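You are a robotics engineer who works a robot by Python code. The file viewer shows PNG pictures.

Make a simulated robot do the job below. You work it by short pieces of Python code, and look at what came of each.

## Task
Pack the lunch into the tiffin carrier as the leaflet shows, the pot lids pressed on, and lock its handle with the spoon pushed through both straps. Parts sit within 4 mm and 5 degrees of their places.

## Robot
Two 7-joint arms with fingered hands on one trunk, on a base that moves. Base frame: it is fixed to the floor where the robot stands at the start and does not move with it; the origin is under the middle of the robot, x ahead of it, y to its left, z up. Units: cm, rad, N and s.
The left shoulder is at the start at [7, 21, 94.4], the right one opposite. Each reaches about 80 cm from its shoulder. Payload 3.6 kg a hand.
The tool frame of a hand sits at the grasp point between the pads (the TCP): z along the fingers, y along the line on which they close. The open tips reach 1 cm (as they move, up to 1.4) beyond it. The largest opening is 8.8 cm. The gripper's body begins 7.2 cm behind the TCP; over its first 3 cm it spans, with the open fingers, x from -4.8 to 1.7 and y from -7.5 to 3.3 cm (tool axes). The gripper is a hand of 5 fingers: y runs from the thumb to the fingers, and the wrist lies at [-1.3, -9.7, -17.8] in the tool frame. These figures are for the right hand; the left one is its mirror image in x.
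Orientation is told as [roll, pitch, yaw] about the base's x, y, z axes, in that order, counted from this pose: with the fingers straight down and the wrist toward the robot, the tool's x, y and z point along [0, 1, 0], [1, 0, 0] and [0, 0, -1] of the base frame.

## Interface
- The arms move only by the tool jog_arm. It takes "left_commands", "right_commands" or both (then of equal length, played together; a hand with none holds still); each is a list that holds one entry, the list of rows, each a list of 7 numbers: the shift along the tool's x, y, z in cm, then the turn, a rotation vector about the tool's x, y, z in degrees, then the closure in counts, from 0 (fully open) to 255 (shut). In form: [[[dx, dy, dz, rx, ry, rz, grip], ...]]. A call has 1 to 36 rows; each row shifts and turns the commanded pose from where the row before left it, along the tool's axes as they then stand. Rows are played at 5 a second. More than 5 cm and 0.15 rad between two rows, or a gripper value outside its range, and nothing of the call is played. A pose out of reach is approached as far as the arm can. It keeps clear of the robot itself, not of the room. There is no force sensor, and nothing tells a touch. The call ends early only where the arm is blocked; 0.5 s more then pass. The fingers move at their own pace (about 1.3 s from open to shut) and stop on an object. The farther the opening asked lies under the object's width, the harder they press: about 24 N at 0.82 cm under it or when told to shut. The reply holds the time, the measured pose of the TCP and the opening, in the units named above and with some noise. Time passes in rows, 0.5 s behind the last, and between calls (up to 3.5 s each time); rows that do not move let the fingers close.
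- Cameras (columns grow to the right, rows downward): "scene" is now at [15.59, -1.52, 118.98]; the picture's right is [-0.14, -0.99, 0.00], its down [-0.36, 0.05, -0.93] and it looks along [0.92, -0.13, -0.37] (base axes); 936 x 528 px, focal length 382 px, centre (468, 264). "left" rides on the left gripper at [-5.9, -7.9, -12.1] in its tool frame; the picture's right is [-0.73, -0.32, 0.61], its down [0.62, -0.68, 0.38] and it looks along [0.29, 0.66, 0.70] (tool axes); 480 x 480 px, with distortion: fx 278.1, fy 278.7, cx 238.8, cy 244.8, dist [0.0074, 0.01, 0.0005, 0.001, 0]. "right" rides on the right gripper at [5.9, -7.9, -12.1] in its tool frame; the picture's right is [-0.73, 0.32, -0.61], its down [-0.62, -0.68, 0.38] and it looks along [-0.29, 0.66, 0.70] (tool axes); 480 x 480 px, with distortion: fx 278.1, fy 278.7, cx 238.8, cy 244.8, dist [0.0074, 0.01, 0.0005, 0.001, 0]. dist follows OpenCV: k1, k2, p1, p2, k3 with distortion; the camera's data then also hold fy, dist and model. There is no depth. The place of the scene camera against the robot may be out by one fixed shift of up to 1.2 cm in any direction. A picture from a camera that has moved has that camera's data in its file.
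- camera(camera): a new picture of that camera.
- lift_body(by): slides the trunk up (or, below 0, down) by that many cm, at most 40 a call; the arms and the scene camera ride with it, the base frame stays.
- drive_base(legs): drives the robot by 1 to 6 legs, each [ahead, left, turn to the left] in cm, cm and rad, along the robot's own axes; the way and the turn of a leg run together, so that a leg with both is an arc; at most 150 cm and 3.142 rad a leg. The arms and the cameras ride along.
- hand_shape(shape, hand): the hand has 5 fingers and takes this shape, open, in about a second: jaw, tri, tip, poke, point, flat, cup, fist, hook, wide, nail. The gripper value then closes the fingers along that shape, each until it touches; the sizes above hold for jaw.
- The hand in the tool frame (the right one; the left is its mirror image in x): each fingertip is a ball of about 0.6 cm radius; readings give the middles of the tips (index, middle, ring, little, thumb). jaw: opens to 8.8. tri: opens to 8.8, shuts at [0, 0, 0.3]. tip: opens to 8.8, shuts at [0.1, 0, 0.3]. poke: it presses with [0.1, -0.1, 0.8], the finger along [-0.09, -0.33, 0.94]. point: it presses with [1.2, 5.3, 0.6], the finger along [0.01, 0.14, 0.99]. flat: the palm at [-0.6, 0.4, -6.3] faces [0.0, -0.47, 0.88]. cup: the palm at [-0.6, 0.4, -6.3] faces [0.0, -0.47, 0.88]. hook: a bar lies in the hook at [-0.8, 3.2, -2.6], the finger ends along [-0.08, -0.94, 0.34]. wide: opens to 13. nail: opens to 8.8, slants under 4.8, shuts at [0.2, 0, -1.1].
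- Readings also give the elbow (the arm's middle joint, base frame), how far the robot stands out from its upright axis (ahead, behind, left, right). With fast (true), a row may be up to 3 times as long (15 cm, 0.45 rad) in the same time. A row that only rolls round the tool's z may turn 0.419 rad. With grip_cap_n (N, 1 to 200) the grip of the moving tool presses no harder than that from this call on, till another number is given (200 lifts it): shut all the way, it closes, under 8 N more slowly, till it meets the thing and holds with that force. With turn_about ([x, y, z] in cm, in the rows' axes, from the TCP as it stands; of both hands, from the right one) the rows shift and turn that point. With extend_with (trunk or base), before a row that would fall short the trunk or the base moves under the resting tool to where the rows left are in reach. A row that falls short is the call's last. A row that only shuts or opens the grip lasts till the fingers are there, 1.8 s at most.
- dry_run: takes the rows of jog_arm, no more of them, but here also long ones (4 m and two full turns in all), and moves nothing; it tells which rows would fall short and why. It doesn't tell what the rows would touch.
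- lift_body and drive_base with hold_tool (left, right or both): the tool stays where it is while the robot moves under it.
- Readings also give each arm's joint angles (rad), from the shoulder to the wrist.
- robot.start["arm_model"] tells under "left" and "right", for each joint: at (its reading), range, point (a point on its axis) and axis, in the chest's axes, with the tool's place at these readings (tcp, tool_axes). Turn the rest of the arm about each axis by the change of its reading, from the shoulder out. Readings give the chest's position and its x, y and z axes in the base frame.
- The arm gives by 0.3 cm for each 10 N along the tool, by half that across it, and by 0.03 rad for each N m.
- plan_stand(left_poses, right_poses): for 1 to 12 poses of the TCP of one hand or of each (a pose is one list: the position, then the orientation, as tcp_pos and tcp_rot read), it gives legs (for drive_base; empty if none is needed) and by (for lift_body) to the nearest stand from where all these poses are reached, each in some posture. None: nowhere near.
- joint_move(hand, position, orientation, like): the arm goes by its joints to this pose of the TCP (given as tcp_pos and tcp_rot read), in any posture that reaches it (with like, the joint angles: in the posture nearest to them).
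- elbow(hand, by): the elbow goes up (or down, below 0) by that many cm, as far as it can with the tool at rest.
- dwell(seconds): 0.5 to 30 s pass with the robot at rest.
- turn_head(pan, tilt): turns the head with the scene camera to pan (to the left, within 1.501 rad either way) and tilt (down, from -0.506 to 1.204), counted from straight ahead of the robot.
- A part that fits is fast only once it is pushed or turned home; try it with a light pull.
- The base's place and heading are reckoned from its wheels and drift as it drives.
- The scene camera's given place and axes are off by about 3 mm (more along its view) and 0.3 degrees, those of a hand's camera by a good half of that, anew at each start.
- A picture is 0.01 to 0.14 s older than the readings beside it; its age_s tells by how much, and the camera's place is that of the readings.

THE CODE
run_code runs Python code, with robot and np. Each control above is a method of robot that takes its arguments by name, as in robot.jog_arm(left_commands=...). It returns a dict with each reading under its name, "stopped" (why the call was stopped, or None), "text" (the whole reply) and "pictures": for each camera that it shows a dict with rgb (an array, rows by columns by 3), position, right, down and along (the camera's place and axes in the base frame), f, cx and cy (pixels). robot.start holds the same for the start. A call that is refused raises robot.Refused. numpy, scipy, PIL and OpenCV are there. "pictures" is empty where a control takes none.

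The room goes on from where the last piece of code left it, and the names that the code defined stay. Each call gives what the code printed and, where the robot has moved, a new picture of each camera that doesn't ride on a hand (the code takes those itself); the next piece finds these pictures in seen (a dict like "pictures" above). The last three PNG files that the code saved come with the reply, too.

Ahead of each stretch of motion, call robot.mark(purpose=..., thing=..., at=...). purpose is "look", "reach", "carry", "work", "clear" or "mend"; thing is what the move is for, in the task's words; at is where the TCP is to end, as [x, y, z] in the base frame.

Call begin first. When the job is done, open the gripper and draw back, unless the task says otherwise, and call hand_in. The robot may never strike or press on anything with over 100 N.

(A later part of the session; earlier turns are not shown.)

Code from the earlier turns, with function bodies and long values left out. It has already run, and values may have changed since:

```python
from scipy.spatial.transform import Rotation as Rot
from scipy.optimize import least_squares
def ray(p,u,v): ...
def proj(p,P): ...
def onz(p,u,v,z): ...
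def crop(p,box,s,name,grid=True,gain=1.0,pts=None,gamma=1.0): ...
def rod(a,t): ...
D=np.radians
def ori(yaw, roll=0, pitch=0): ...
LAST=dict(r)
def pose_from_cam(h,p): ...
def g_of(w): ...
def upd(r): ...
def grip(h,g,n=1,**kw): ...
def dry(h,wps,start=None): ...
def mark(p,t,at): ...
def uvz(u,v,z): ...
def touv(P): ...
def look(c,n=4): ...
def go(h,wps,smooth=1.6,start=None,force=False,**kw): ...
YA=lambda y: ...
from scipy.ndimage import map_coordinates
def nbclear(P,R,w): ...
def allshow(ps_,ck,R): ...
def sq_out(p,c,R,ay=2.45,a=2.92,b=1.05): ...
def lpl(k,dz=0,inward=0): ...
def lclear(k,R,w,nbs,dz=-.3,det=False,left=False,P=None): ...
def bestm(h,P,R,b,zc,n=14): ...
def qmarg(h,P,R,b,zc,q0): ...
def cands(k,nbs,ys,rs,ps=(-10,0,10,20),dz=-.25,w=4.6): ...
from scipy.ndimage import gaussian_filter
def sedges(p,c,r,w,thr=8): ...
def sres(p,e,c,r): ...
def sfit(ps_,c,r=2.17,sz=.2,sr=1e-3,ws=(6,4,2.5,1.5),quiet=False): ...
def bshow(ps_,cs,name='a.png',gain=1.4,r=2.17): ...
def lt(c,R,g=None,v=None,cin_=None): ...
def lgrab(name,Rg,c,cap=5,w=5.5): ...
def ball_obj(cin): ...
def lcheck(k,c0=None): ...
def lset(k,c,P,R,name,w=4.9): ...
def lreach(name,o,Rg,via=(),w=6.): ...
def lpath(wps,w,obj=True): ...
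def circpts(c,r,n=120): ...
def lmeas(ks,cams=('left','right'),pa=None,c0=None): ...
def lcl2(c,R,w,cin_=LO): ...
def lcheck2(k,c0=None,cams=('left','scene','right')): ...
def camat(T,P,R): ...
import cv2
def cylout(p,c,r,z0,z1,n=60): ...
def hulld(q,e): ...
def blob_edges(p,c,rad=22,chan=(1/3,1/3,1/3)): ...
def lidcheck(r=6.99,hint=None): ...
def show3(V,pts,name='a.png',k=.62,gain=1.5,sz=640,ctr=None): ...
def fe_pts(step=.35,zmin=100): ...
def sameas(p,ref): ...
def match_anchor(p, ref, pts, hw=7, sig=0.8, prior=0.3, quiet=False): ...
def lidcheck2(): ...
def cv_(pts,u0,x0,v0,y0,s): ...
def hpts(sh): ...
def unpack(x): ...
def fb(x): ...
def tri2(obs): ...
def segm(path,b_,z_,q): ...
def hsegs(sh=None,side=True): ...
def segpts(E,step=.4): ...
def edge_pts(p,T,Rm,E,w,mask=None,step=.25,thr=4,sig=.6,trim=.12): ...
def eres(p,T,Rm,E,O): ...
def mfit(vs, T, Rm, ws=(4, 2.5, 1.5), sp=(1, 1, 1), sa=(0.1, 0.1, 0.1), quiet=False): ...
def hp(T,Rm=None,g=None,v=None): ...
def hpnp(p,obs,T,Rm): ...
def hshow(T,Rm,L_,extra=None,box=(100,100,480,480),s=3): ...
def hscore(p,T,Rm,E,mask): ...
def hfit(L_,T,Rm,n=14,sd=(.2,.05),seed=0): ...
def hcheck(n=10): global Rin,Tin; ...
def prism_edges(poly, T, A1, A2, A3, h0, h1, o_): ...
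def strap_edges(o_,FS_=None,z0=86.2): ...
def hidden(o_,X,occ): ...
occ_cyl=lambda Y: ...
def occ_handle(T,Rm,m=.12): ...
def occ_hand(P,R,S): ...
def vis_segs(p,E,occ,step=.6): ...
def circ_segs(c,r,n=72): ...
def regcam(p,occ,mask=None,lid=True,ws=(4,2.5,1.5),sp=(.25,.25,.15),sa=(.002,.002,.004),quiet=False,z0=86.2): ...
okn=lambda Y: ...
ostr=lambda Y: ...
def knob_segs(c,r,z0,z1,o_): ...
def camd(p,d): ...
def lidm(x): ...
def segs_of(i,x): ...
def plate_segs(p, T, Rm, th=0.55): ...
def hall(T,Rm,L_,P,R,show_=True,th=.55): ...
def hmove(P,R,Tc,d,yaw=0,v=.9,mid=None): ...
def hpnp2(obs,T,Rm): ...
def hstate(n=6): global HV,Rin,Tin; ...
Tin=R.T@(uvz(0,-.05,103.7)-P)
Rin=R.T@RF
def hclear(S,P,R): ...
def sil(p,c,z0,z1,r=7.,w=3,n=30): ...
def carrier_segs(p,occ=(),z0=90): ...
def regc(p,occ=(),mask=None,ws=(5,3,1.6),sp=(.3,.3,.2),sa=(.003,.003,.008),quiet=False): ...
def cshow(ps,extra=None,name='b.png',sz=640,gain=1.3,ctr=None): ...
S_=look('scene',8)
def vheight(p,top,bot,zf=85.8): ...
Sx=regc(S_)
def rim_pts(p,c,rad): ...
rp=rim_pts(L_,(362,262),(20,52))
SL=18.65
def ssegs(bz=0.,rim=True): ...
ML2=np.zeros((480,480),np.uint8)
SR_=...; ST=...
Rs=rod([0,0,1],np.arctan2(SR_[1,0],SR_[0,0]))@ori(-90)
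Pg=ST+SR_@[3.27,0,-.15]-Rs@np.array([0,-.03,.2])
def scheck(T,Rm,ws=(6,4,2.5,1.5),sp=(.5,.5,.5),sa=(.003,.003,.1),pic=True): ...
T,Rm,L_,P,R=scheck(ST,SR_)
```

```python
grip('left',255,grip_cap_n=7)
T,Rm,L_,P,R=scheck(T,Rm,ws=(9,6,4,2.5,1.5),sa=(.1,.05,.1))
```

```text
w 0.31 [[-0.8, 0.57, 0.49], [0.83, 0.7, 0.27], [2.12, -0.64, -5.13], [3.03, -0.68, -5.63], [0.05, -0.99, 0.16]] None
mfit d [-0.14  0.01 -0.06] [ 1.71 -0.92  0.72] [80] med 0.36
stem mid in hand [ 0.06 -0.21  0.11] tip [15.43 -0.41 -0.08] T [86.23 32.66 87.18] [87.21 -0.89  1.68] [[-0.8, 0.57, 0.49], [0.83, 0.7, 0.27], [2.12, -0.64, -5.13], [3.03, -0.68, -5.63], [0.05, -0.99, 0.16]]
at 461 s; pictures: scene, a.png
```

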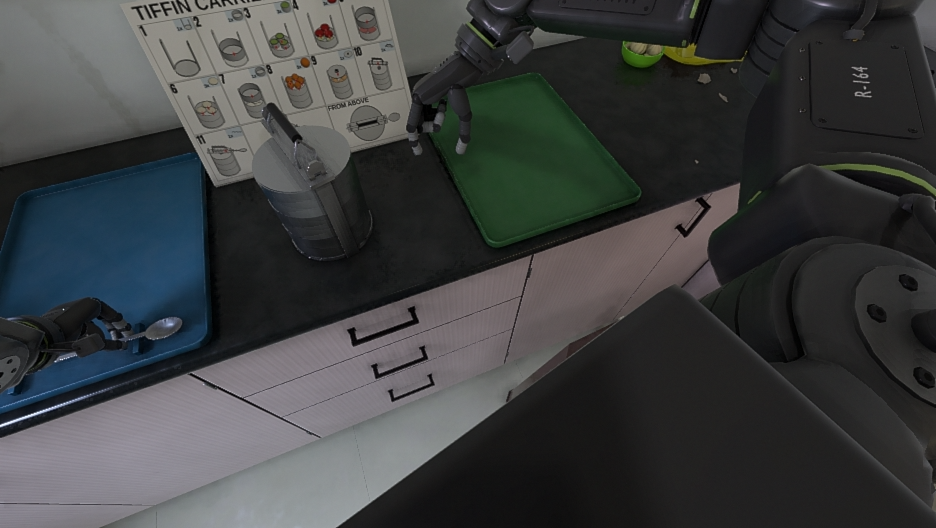

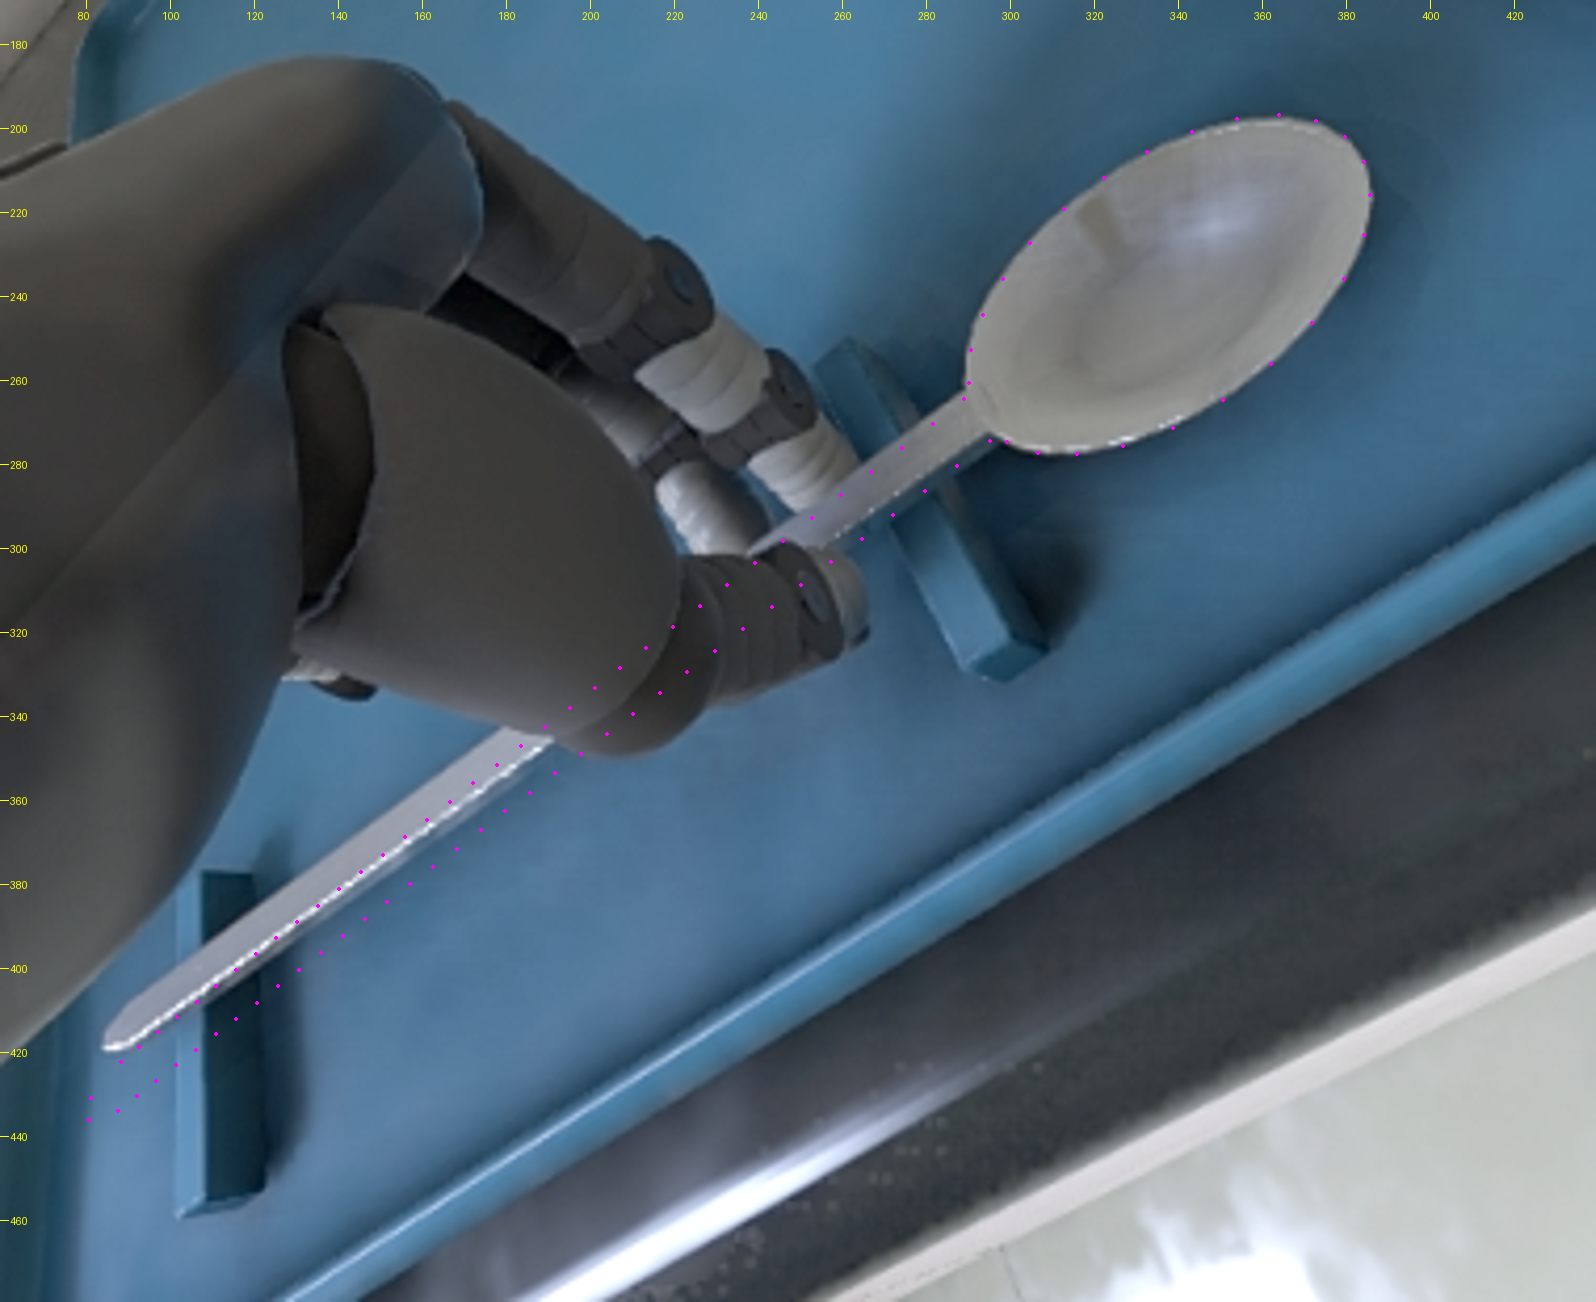

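```python
SL=18.55
def sfit2(L_,T,Rm,tip=None,n=8,vs=(),sa=(.15,.1,.1),seed=0):
    rng=np.random.default_rng(seed);best=[];V_=[(L_,ssegs(),ML2)]+list(vs)
    for i in range(n):
        Q=Rot.from_rotvec(rng.normal(0,[.04,.025,.025])*(i>0)).as_matrix();g_=T+Rm@[3.27,0,0];R1=Rm@Q;T1=g_-R1@[3.27,0,0]
        if tip is not None:
            o_,d=ray(L_,*tip);t=(T1+R1@[SL,0,0]-o_)@d;a=o_+t*d-g_;a/=np.linalg.norm(a);ax=np.cross(R1[:,0],a);R1=Rot.from_rotvec(ax).as_matrix()@R1;T1=g_-R1@[3.27,0,0]
        T1,R1=mfit(V_,T1,R1,ws=(4,2.5,1.5),sp=(.4,.4,.4),sa=sa,quiet=True);best.append((sum(hscore(p,T1,R1,E,m) for p,E,m in V_),T1,R1))
    best.sort(key=lambda t:-t[0]);print('scores',[round(b_[0],1) for b_ in best]);return best[0][1:]
def sreport(T,Rm,L_,P,R):
    global Tin,Rin
    Tin,Rin=R.T@(T-P),R.T@Rm
    print('stem mid in hand',R.T@(T+Rm@[3.27,0,-.15]-P),'tip',R.T@(T+Rm@[SL,0,-.15]-P),'T',T,Rot.from_matrix(Rm).as_euler('ZYX',degrees=True),LAST['left_grip_width'],LAST['left_fingertips'])
    crop(L_,(40,150,440,480),4,'a.png',gain=1.1,gamma=.7,pts=proj(L_,T+segpts(ssegs(),.5)@Rm.T))
T,Rm=sfit2(L_,T,Rm,tip=(84.5,418));sreport(T,Rm,L_,P,R)
mark('carry','spoon',uvz(-24,0,104.3))
go('left',[(P+[0,0,1.5],R,None,.6)],start=(P,R),smooth=1.2)
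L_=look('left',8);P,R=pose_from_cam('left',L_)
T,Rm=sfit2(L_,P+R@Tin,R@Rin,n=12);sreport(T,Rm,L_,P,R)
```

```text
scores [51.4, 51.4, 51.4, 51.4, 51.4, 51.4, 51.4, 51.4]
stem mid in hand [0.08 0.01 0.08] tip [15.35  0.5   0.05] T [86.31 32.68 87.24] [84.61 -0.32  2.14] 0.31 [[-0.8, 0.57, 0.49], [0.83, 0.7, 0.27], [2.12, -0.64, -5.13], [3.03, -0.68, -5.63], [0.05, -0.99, 0.16]]
rows 4 err [ 0.03 -0.06 -0.33] [-0.05  0.17  0.08]
left t 462.5 P [86.62 35.79 88.36] rpy [ 0.13  0.02 -3.46] w 0.27 q [1.183, 0.988, -1.553, 1.662, 0.888, -0.75, 0.731] stop None
scores [51.3, 51.3, 51.3, 51.0, 51.0, 51.0, 51.0, 51.0, 49.1, 38.9, 38.4, 38.4]
stem mid in hand [0.08 0.02 0.1 ] tip [15.33  0.74 -0.37] T [86.31 32.62 88.3 ] [83.84 -1.92  3.38] 0.27 [[-0.8, 0.57, 0.49], [0.83, 0.7, 0.27], [2.07, -0.56, -5.37], [3.15, -0.48, -5.73], [-0.02, -0.9, 0.23]]
at 462 s; pictures: scene, a.png
```

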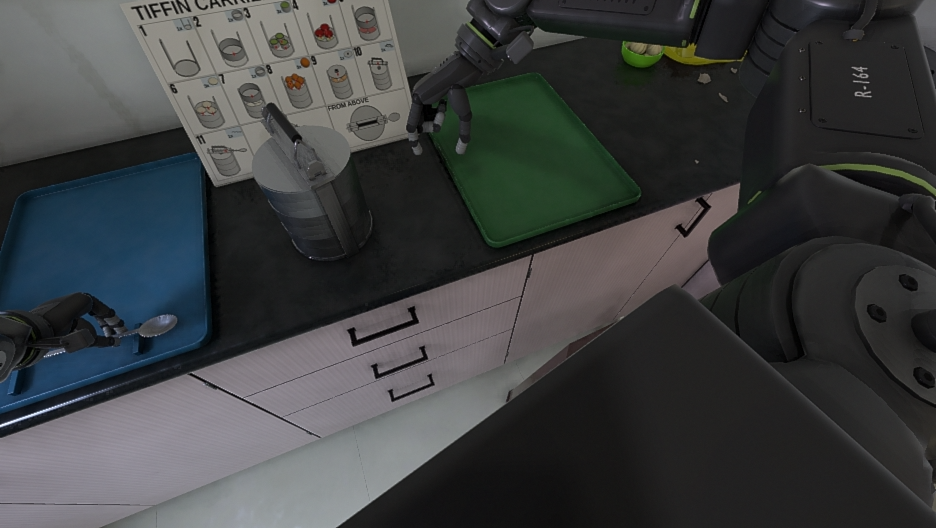

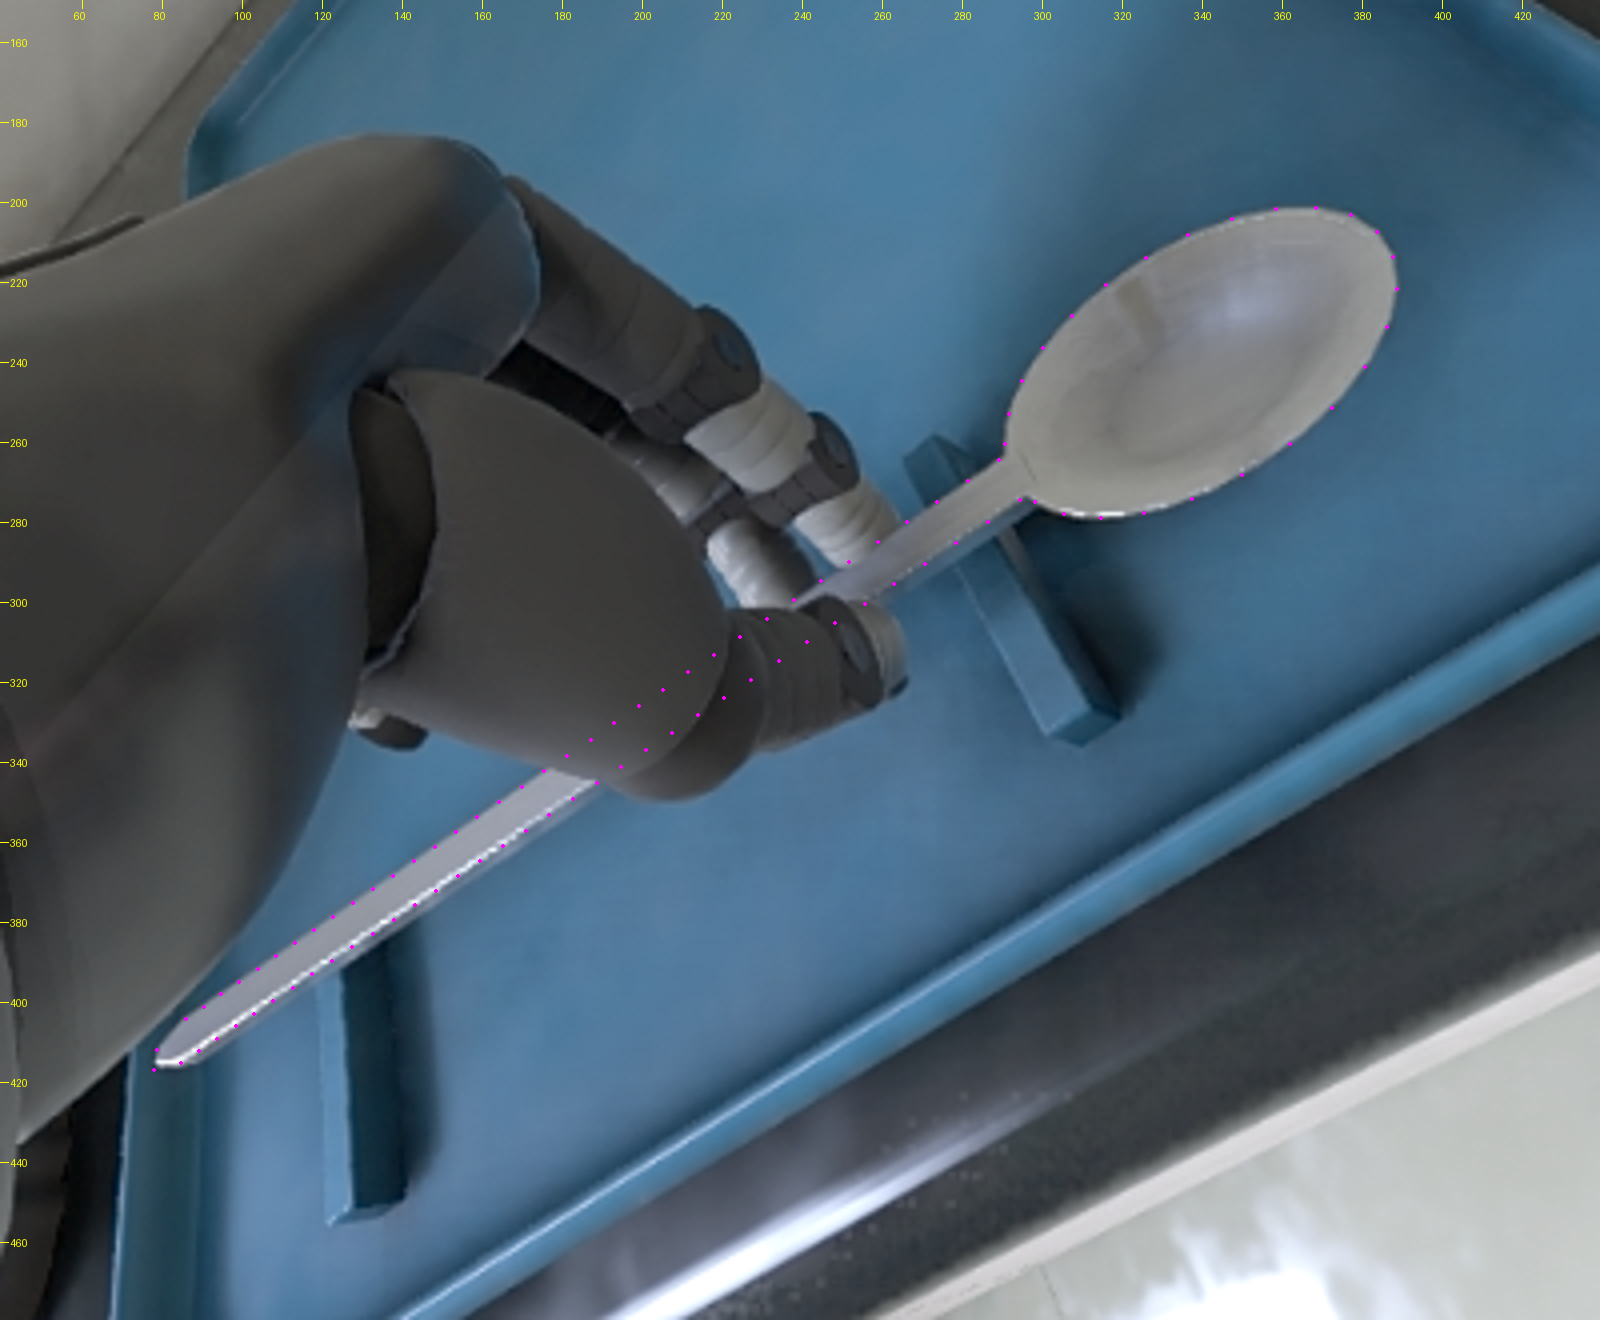

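```python
r=upd(robot.dwell(seconds=3))
L_=look('left',8);P,R=pose_from_cam('left',L_)
T,Rm=sfit2(L_,P+R@Tin,R@Rin,n=14);sreport(T,Rm,L_,P,R)
```

```text
scores [51.3, 51.3, 51.3, 51.3, 51.3, 51.3, 51.2, 51.2, 51.2, 51.2, 47.8, 47.8, 47.7, 47.7]
stem mid in hand [0.08 0.02 0.1 ] tip [15.34  0.74 -0.32] T [86.31 32.64 88.32] [83.84 -1.72  3.43] 0.27 [[-0.8, 0.57, 0.49], [0.83, 0.7, 0.27], [2.07, -0.56, -5.37], [3.15, -0.48, -5.73], [-0.02, -0.9, 0.23]]
at 465 s; pictures: scene, a.png
```

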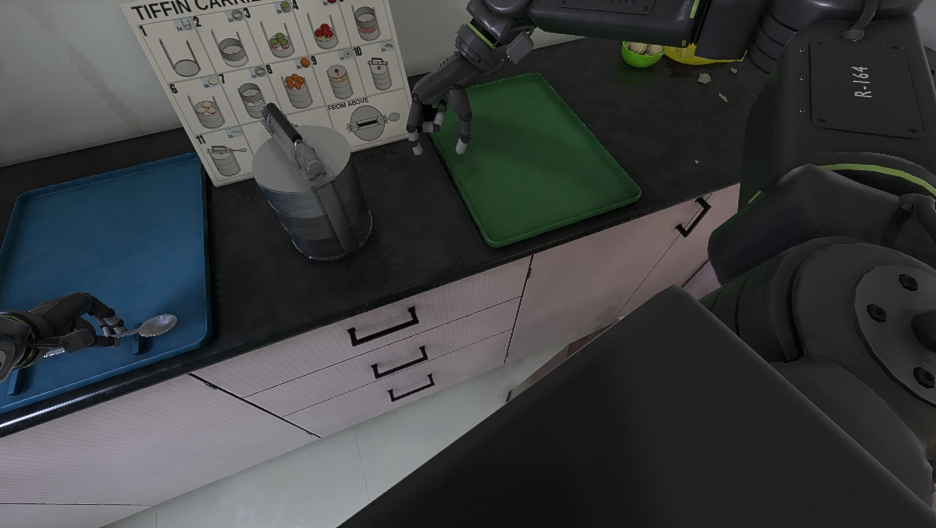

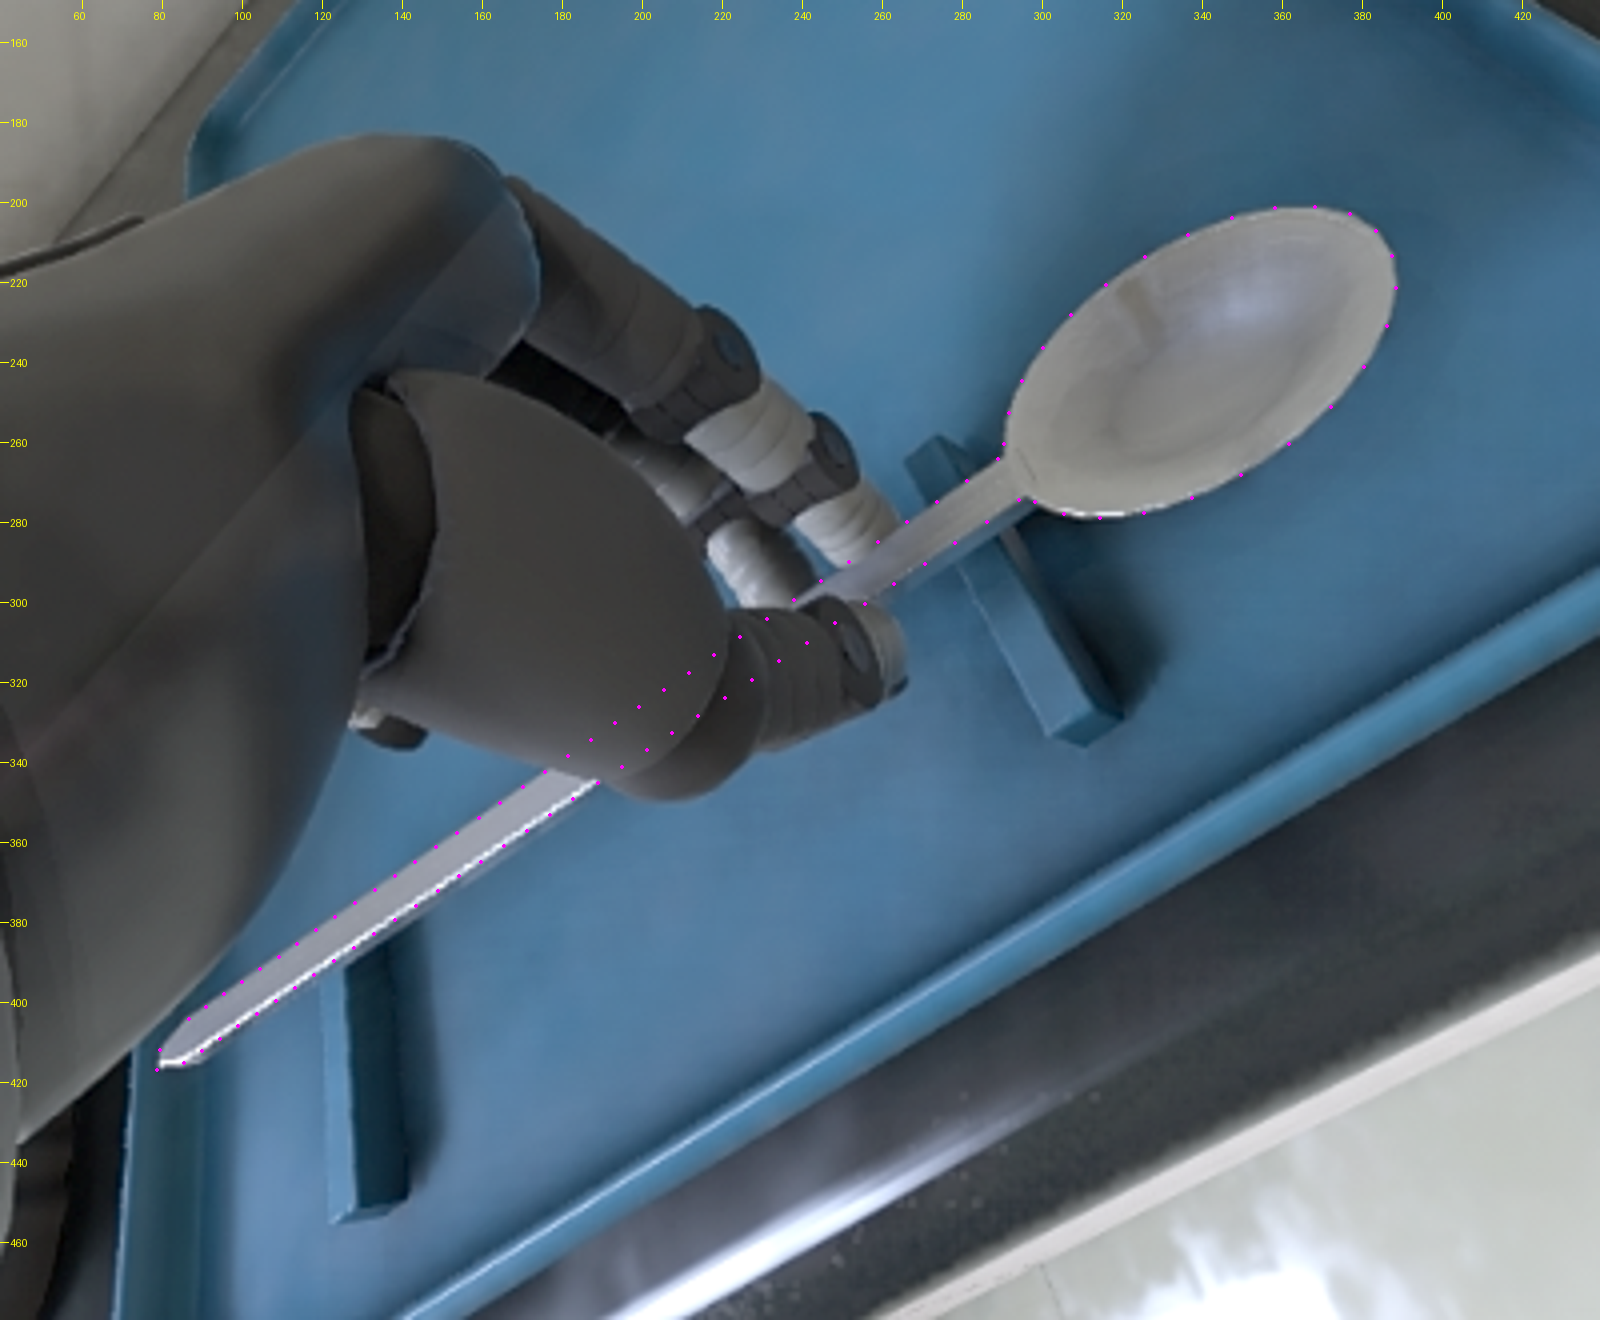

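```python
GP=np.array([3.27,0,-.15])
def spz(g,dirdeg,gg=None,v=None,pitch=0):
    Rm=rod([0,0,1],D(dirdeg))@rod([0,1,0],D(pitch));R=Rm@Rin.T;return (np.array(g,float)-R@(Tin+Rin@GP),R,gg,v)
w1=[spz((86,34.5,92),81,None,2),spz((83.5,25,97.5),60,None,2.8)]
w2=[spz((78,14,102),42,None,2.8),spz(uvz(-24.5,6,104.7),YA(12),None,2.5),spz(uvz(-25.2,0,104.5),YA(0),None,1.6)]
print(dry('left',w1+w2+[spz(uvz(-9.9,0,104.2),YA(0))]))
go('left',w1,start=(P,R),smooth=2.2)
L_=look('left',8);P,R=pose_from_cam('left',L_)
T,Rm=sfit2(L_,P+R@Tin,R@Rin,n=12);sreport(T,Rm,L_,P,R)
```

```text
every row is in reach
left fingertips at the last pose, as now bent (base frame): [[85.3, -0.7, 104.2], [86.8, -0.4, 104.2], [87.8, 1.5, 109.8], [88.8, 1.8, 110.2], [85.6, 0.9, 104.2]]
rows 9 err [ 0.03 -0.08  0.25] [0.2  0.04 0.29]
left t 467.7 P [83.47 24.86 97.85] rpy [ -1.58  -3.2  -27.02] w 0.24 q [1.354, 0.998, -1.548, 1.946, 1.134, -0.801, 0.457] stop None
scores [47.8, 47.8, 47.8, 45.1, 45.1, 45.1, 45.1, 45.1, 45.0, 45.0, 45.0, 28.5]
stem mid in hand [ 0.08 -0.01  0.08] tip [15.31  1.04 -0.3 ] T [81.82 22.13 97.91] [59.02 -0.09 -0.2 ] 0.24 [[-0.83, 0.48, 0.44], [0.69, 0.77, 0.27], [2.07, -0.56, -5.37], [3.15, -0.48, -5.73], [0.0, -1.06, 0.22]]
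at 468 s; pictures: scene, a.png
```

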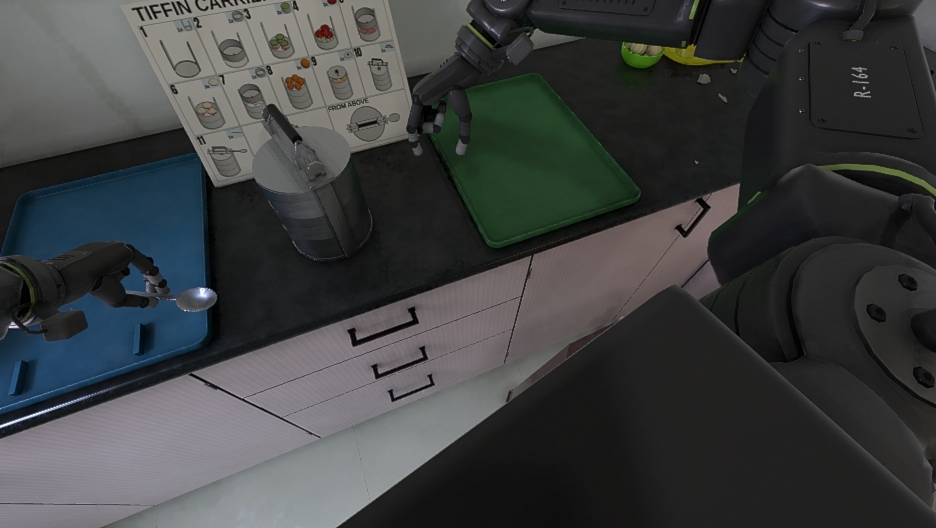

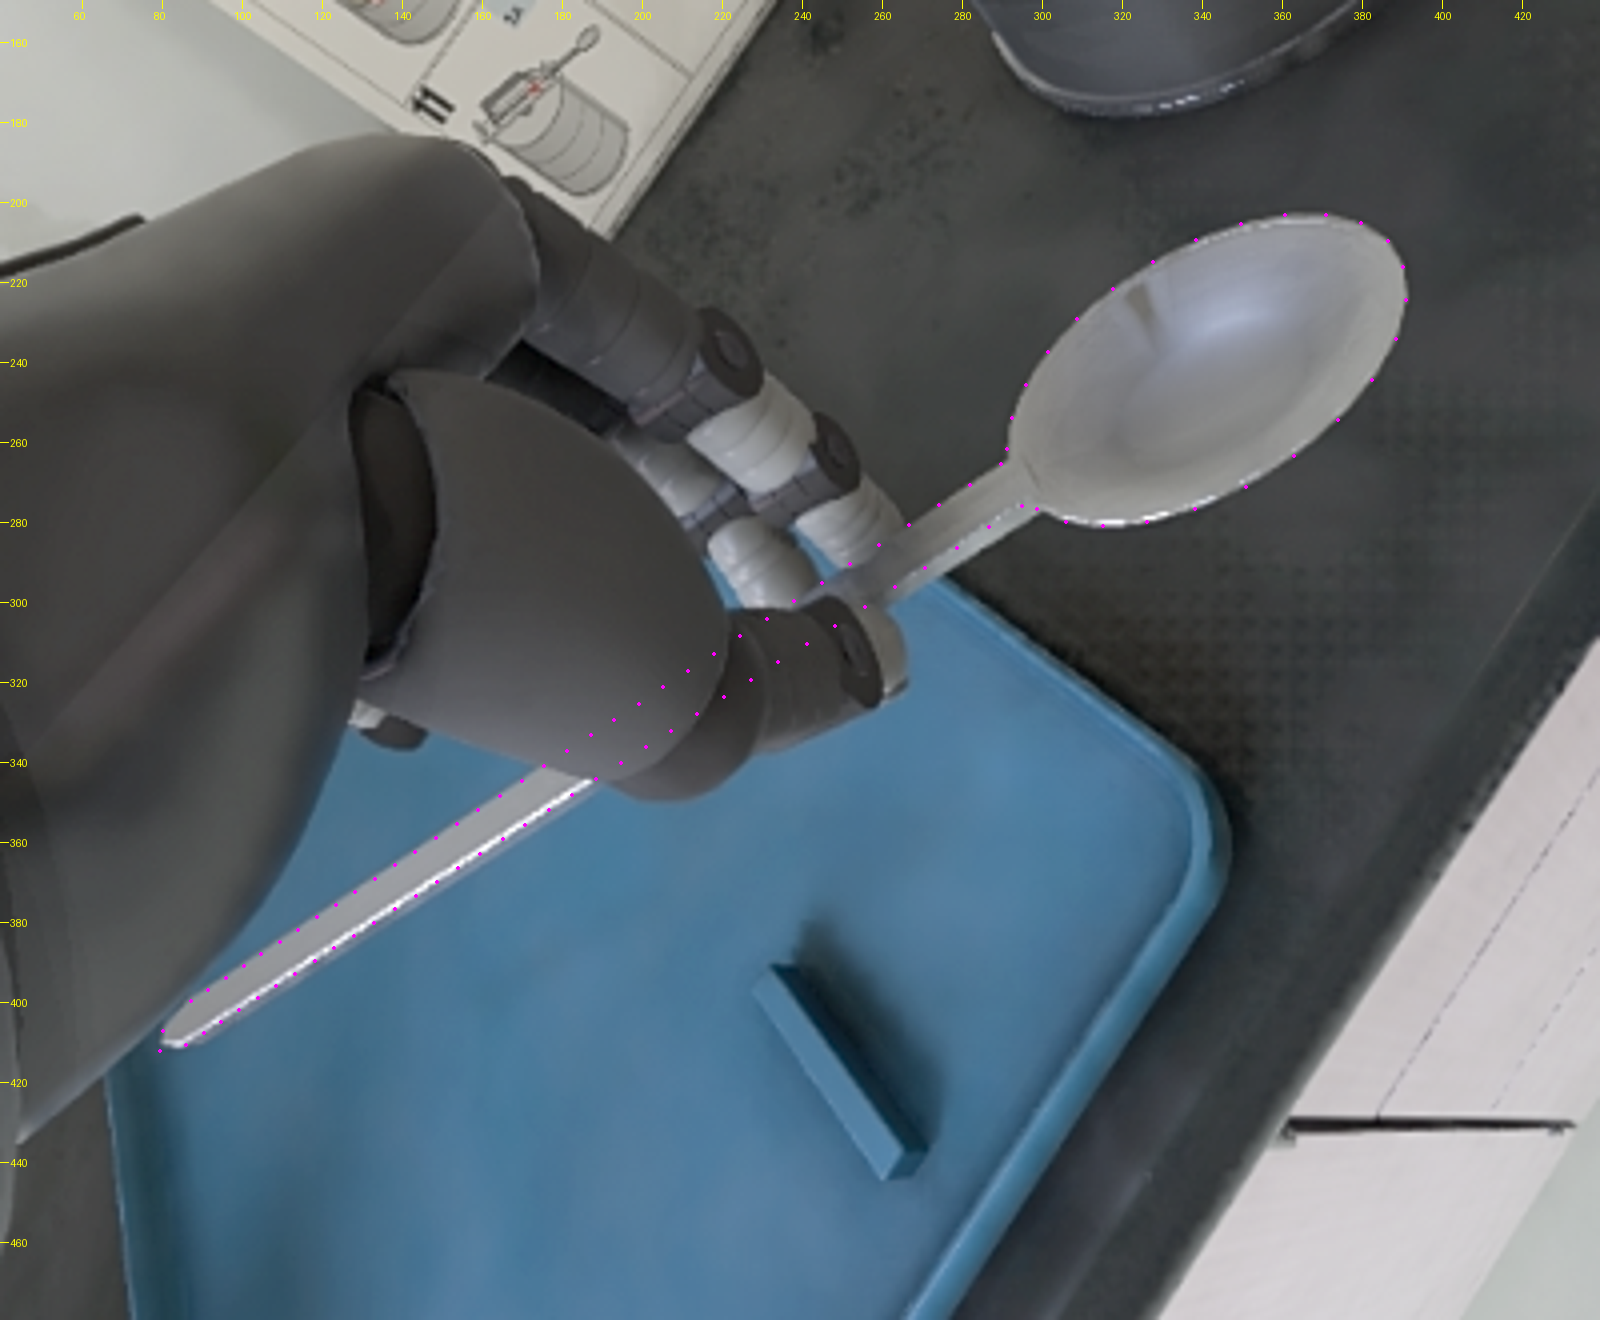

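```python
w2=[spz((78,14,102),42,None,2.6),spz(uvz(-24.5,6,104.7),YA(12),None,2.4),spz(uvz(-25.0,0,104.45),YA(0),None,1.5)]
go('left',w2,start=(P,R),smooth=2.2)
L_=look('left',8);P,R=pose_from_cam('left',L_);S_=look('scene',8);R_=look('right',8)
T,Rm=sfit2(L_,P+R@Tin,R@Rin,n=12);sreport(T,Rm,L_,P,R);print('tip uv',touv(T+Rm@[SL,0,-.15]),'grip',touv(T+Rm@GP))
crop(R_,(40,40,400,220),4.5,'b.png',gain=1.5,pts=proj(R_,T+segpts(ssegs(),1.)@Rm.T))
crop(S_,(230,90,450,330),5,'c.png',gain=1.6,pts=proj(S_,T+segpts(ssegs(),1.)@Rm.T))
```

```text
rows 17 err [-0.07  0.04  0.12] [-0.08  0.07 -0.12]
left t 471.8 P [ 71.13  -3.27 104.66] rpy [ -1.74  -3.05 -73.03] w 0.17 q [1.485, 0.386, -1.515, 2.075, 1.335, -0.948, 0.319] stop None
scores [44.1, 43.7, 43.7, 43.7, 43.4, 43.3, 43.3, 43.0, 42.5, 41.9, 39.7, 25.6]
stem mid in hand [ 0.03 -0.    0.09] tip [15.27  0.94 -0.15] T [ 67.97  -4.02 104.75] [13.39  0.65  0.63] 0.17 [[-0.83, 0.48, 0.44], [0.69, 0.77, 0.27], [2.07, -0.56, -5.37], [3.15, -0.48, -5.73], [-0.08, -0.93, 0.24]]
tip uv [ -9.83   0.12 104.39] grip [-25.11   0.04 104.56]
at 472 s; pictures: scene, a.png, b.png, c.png
```

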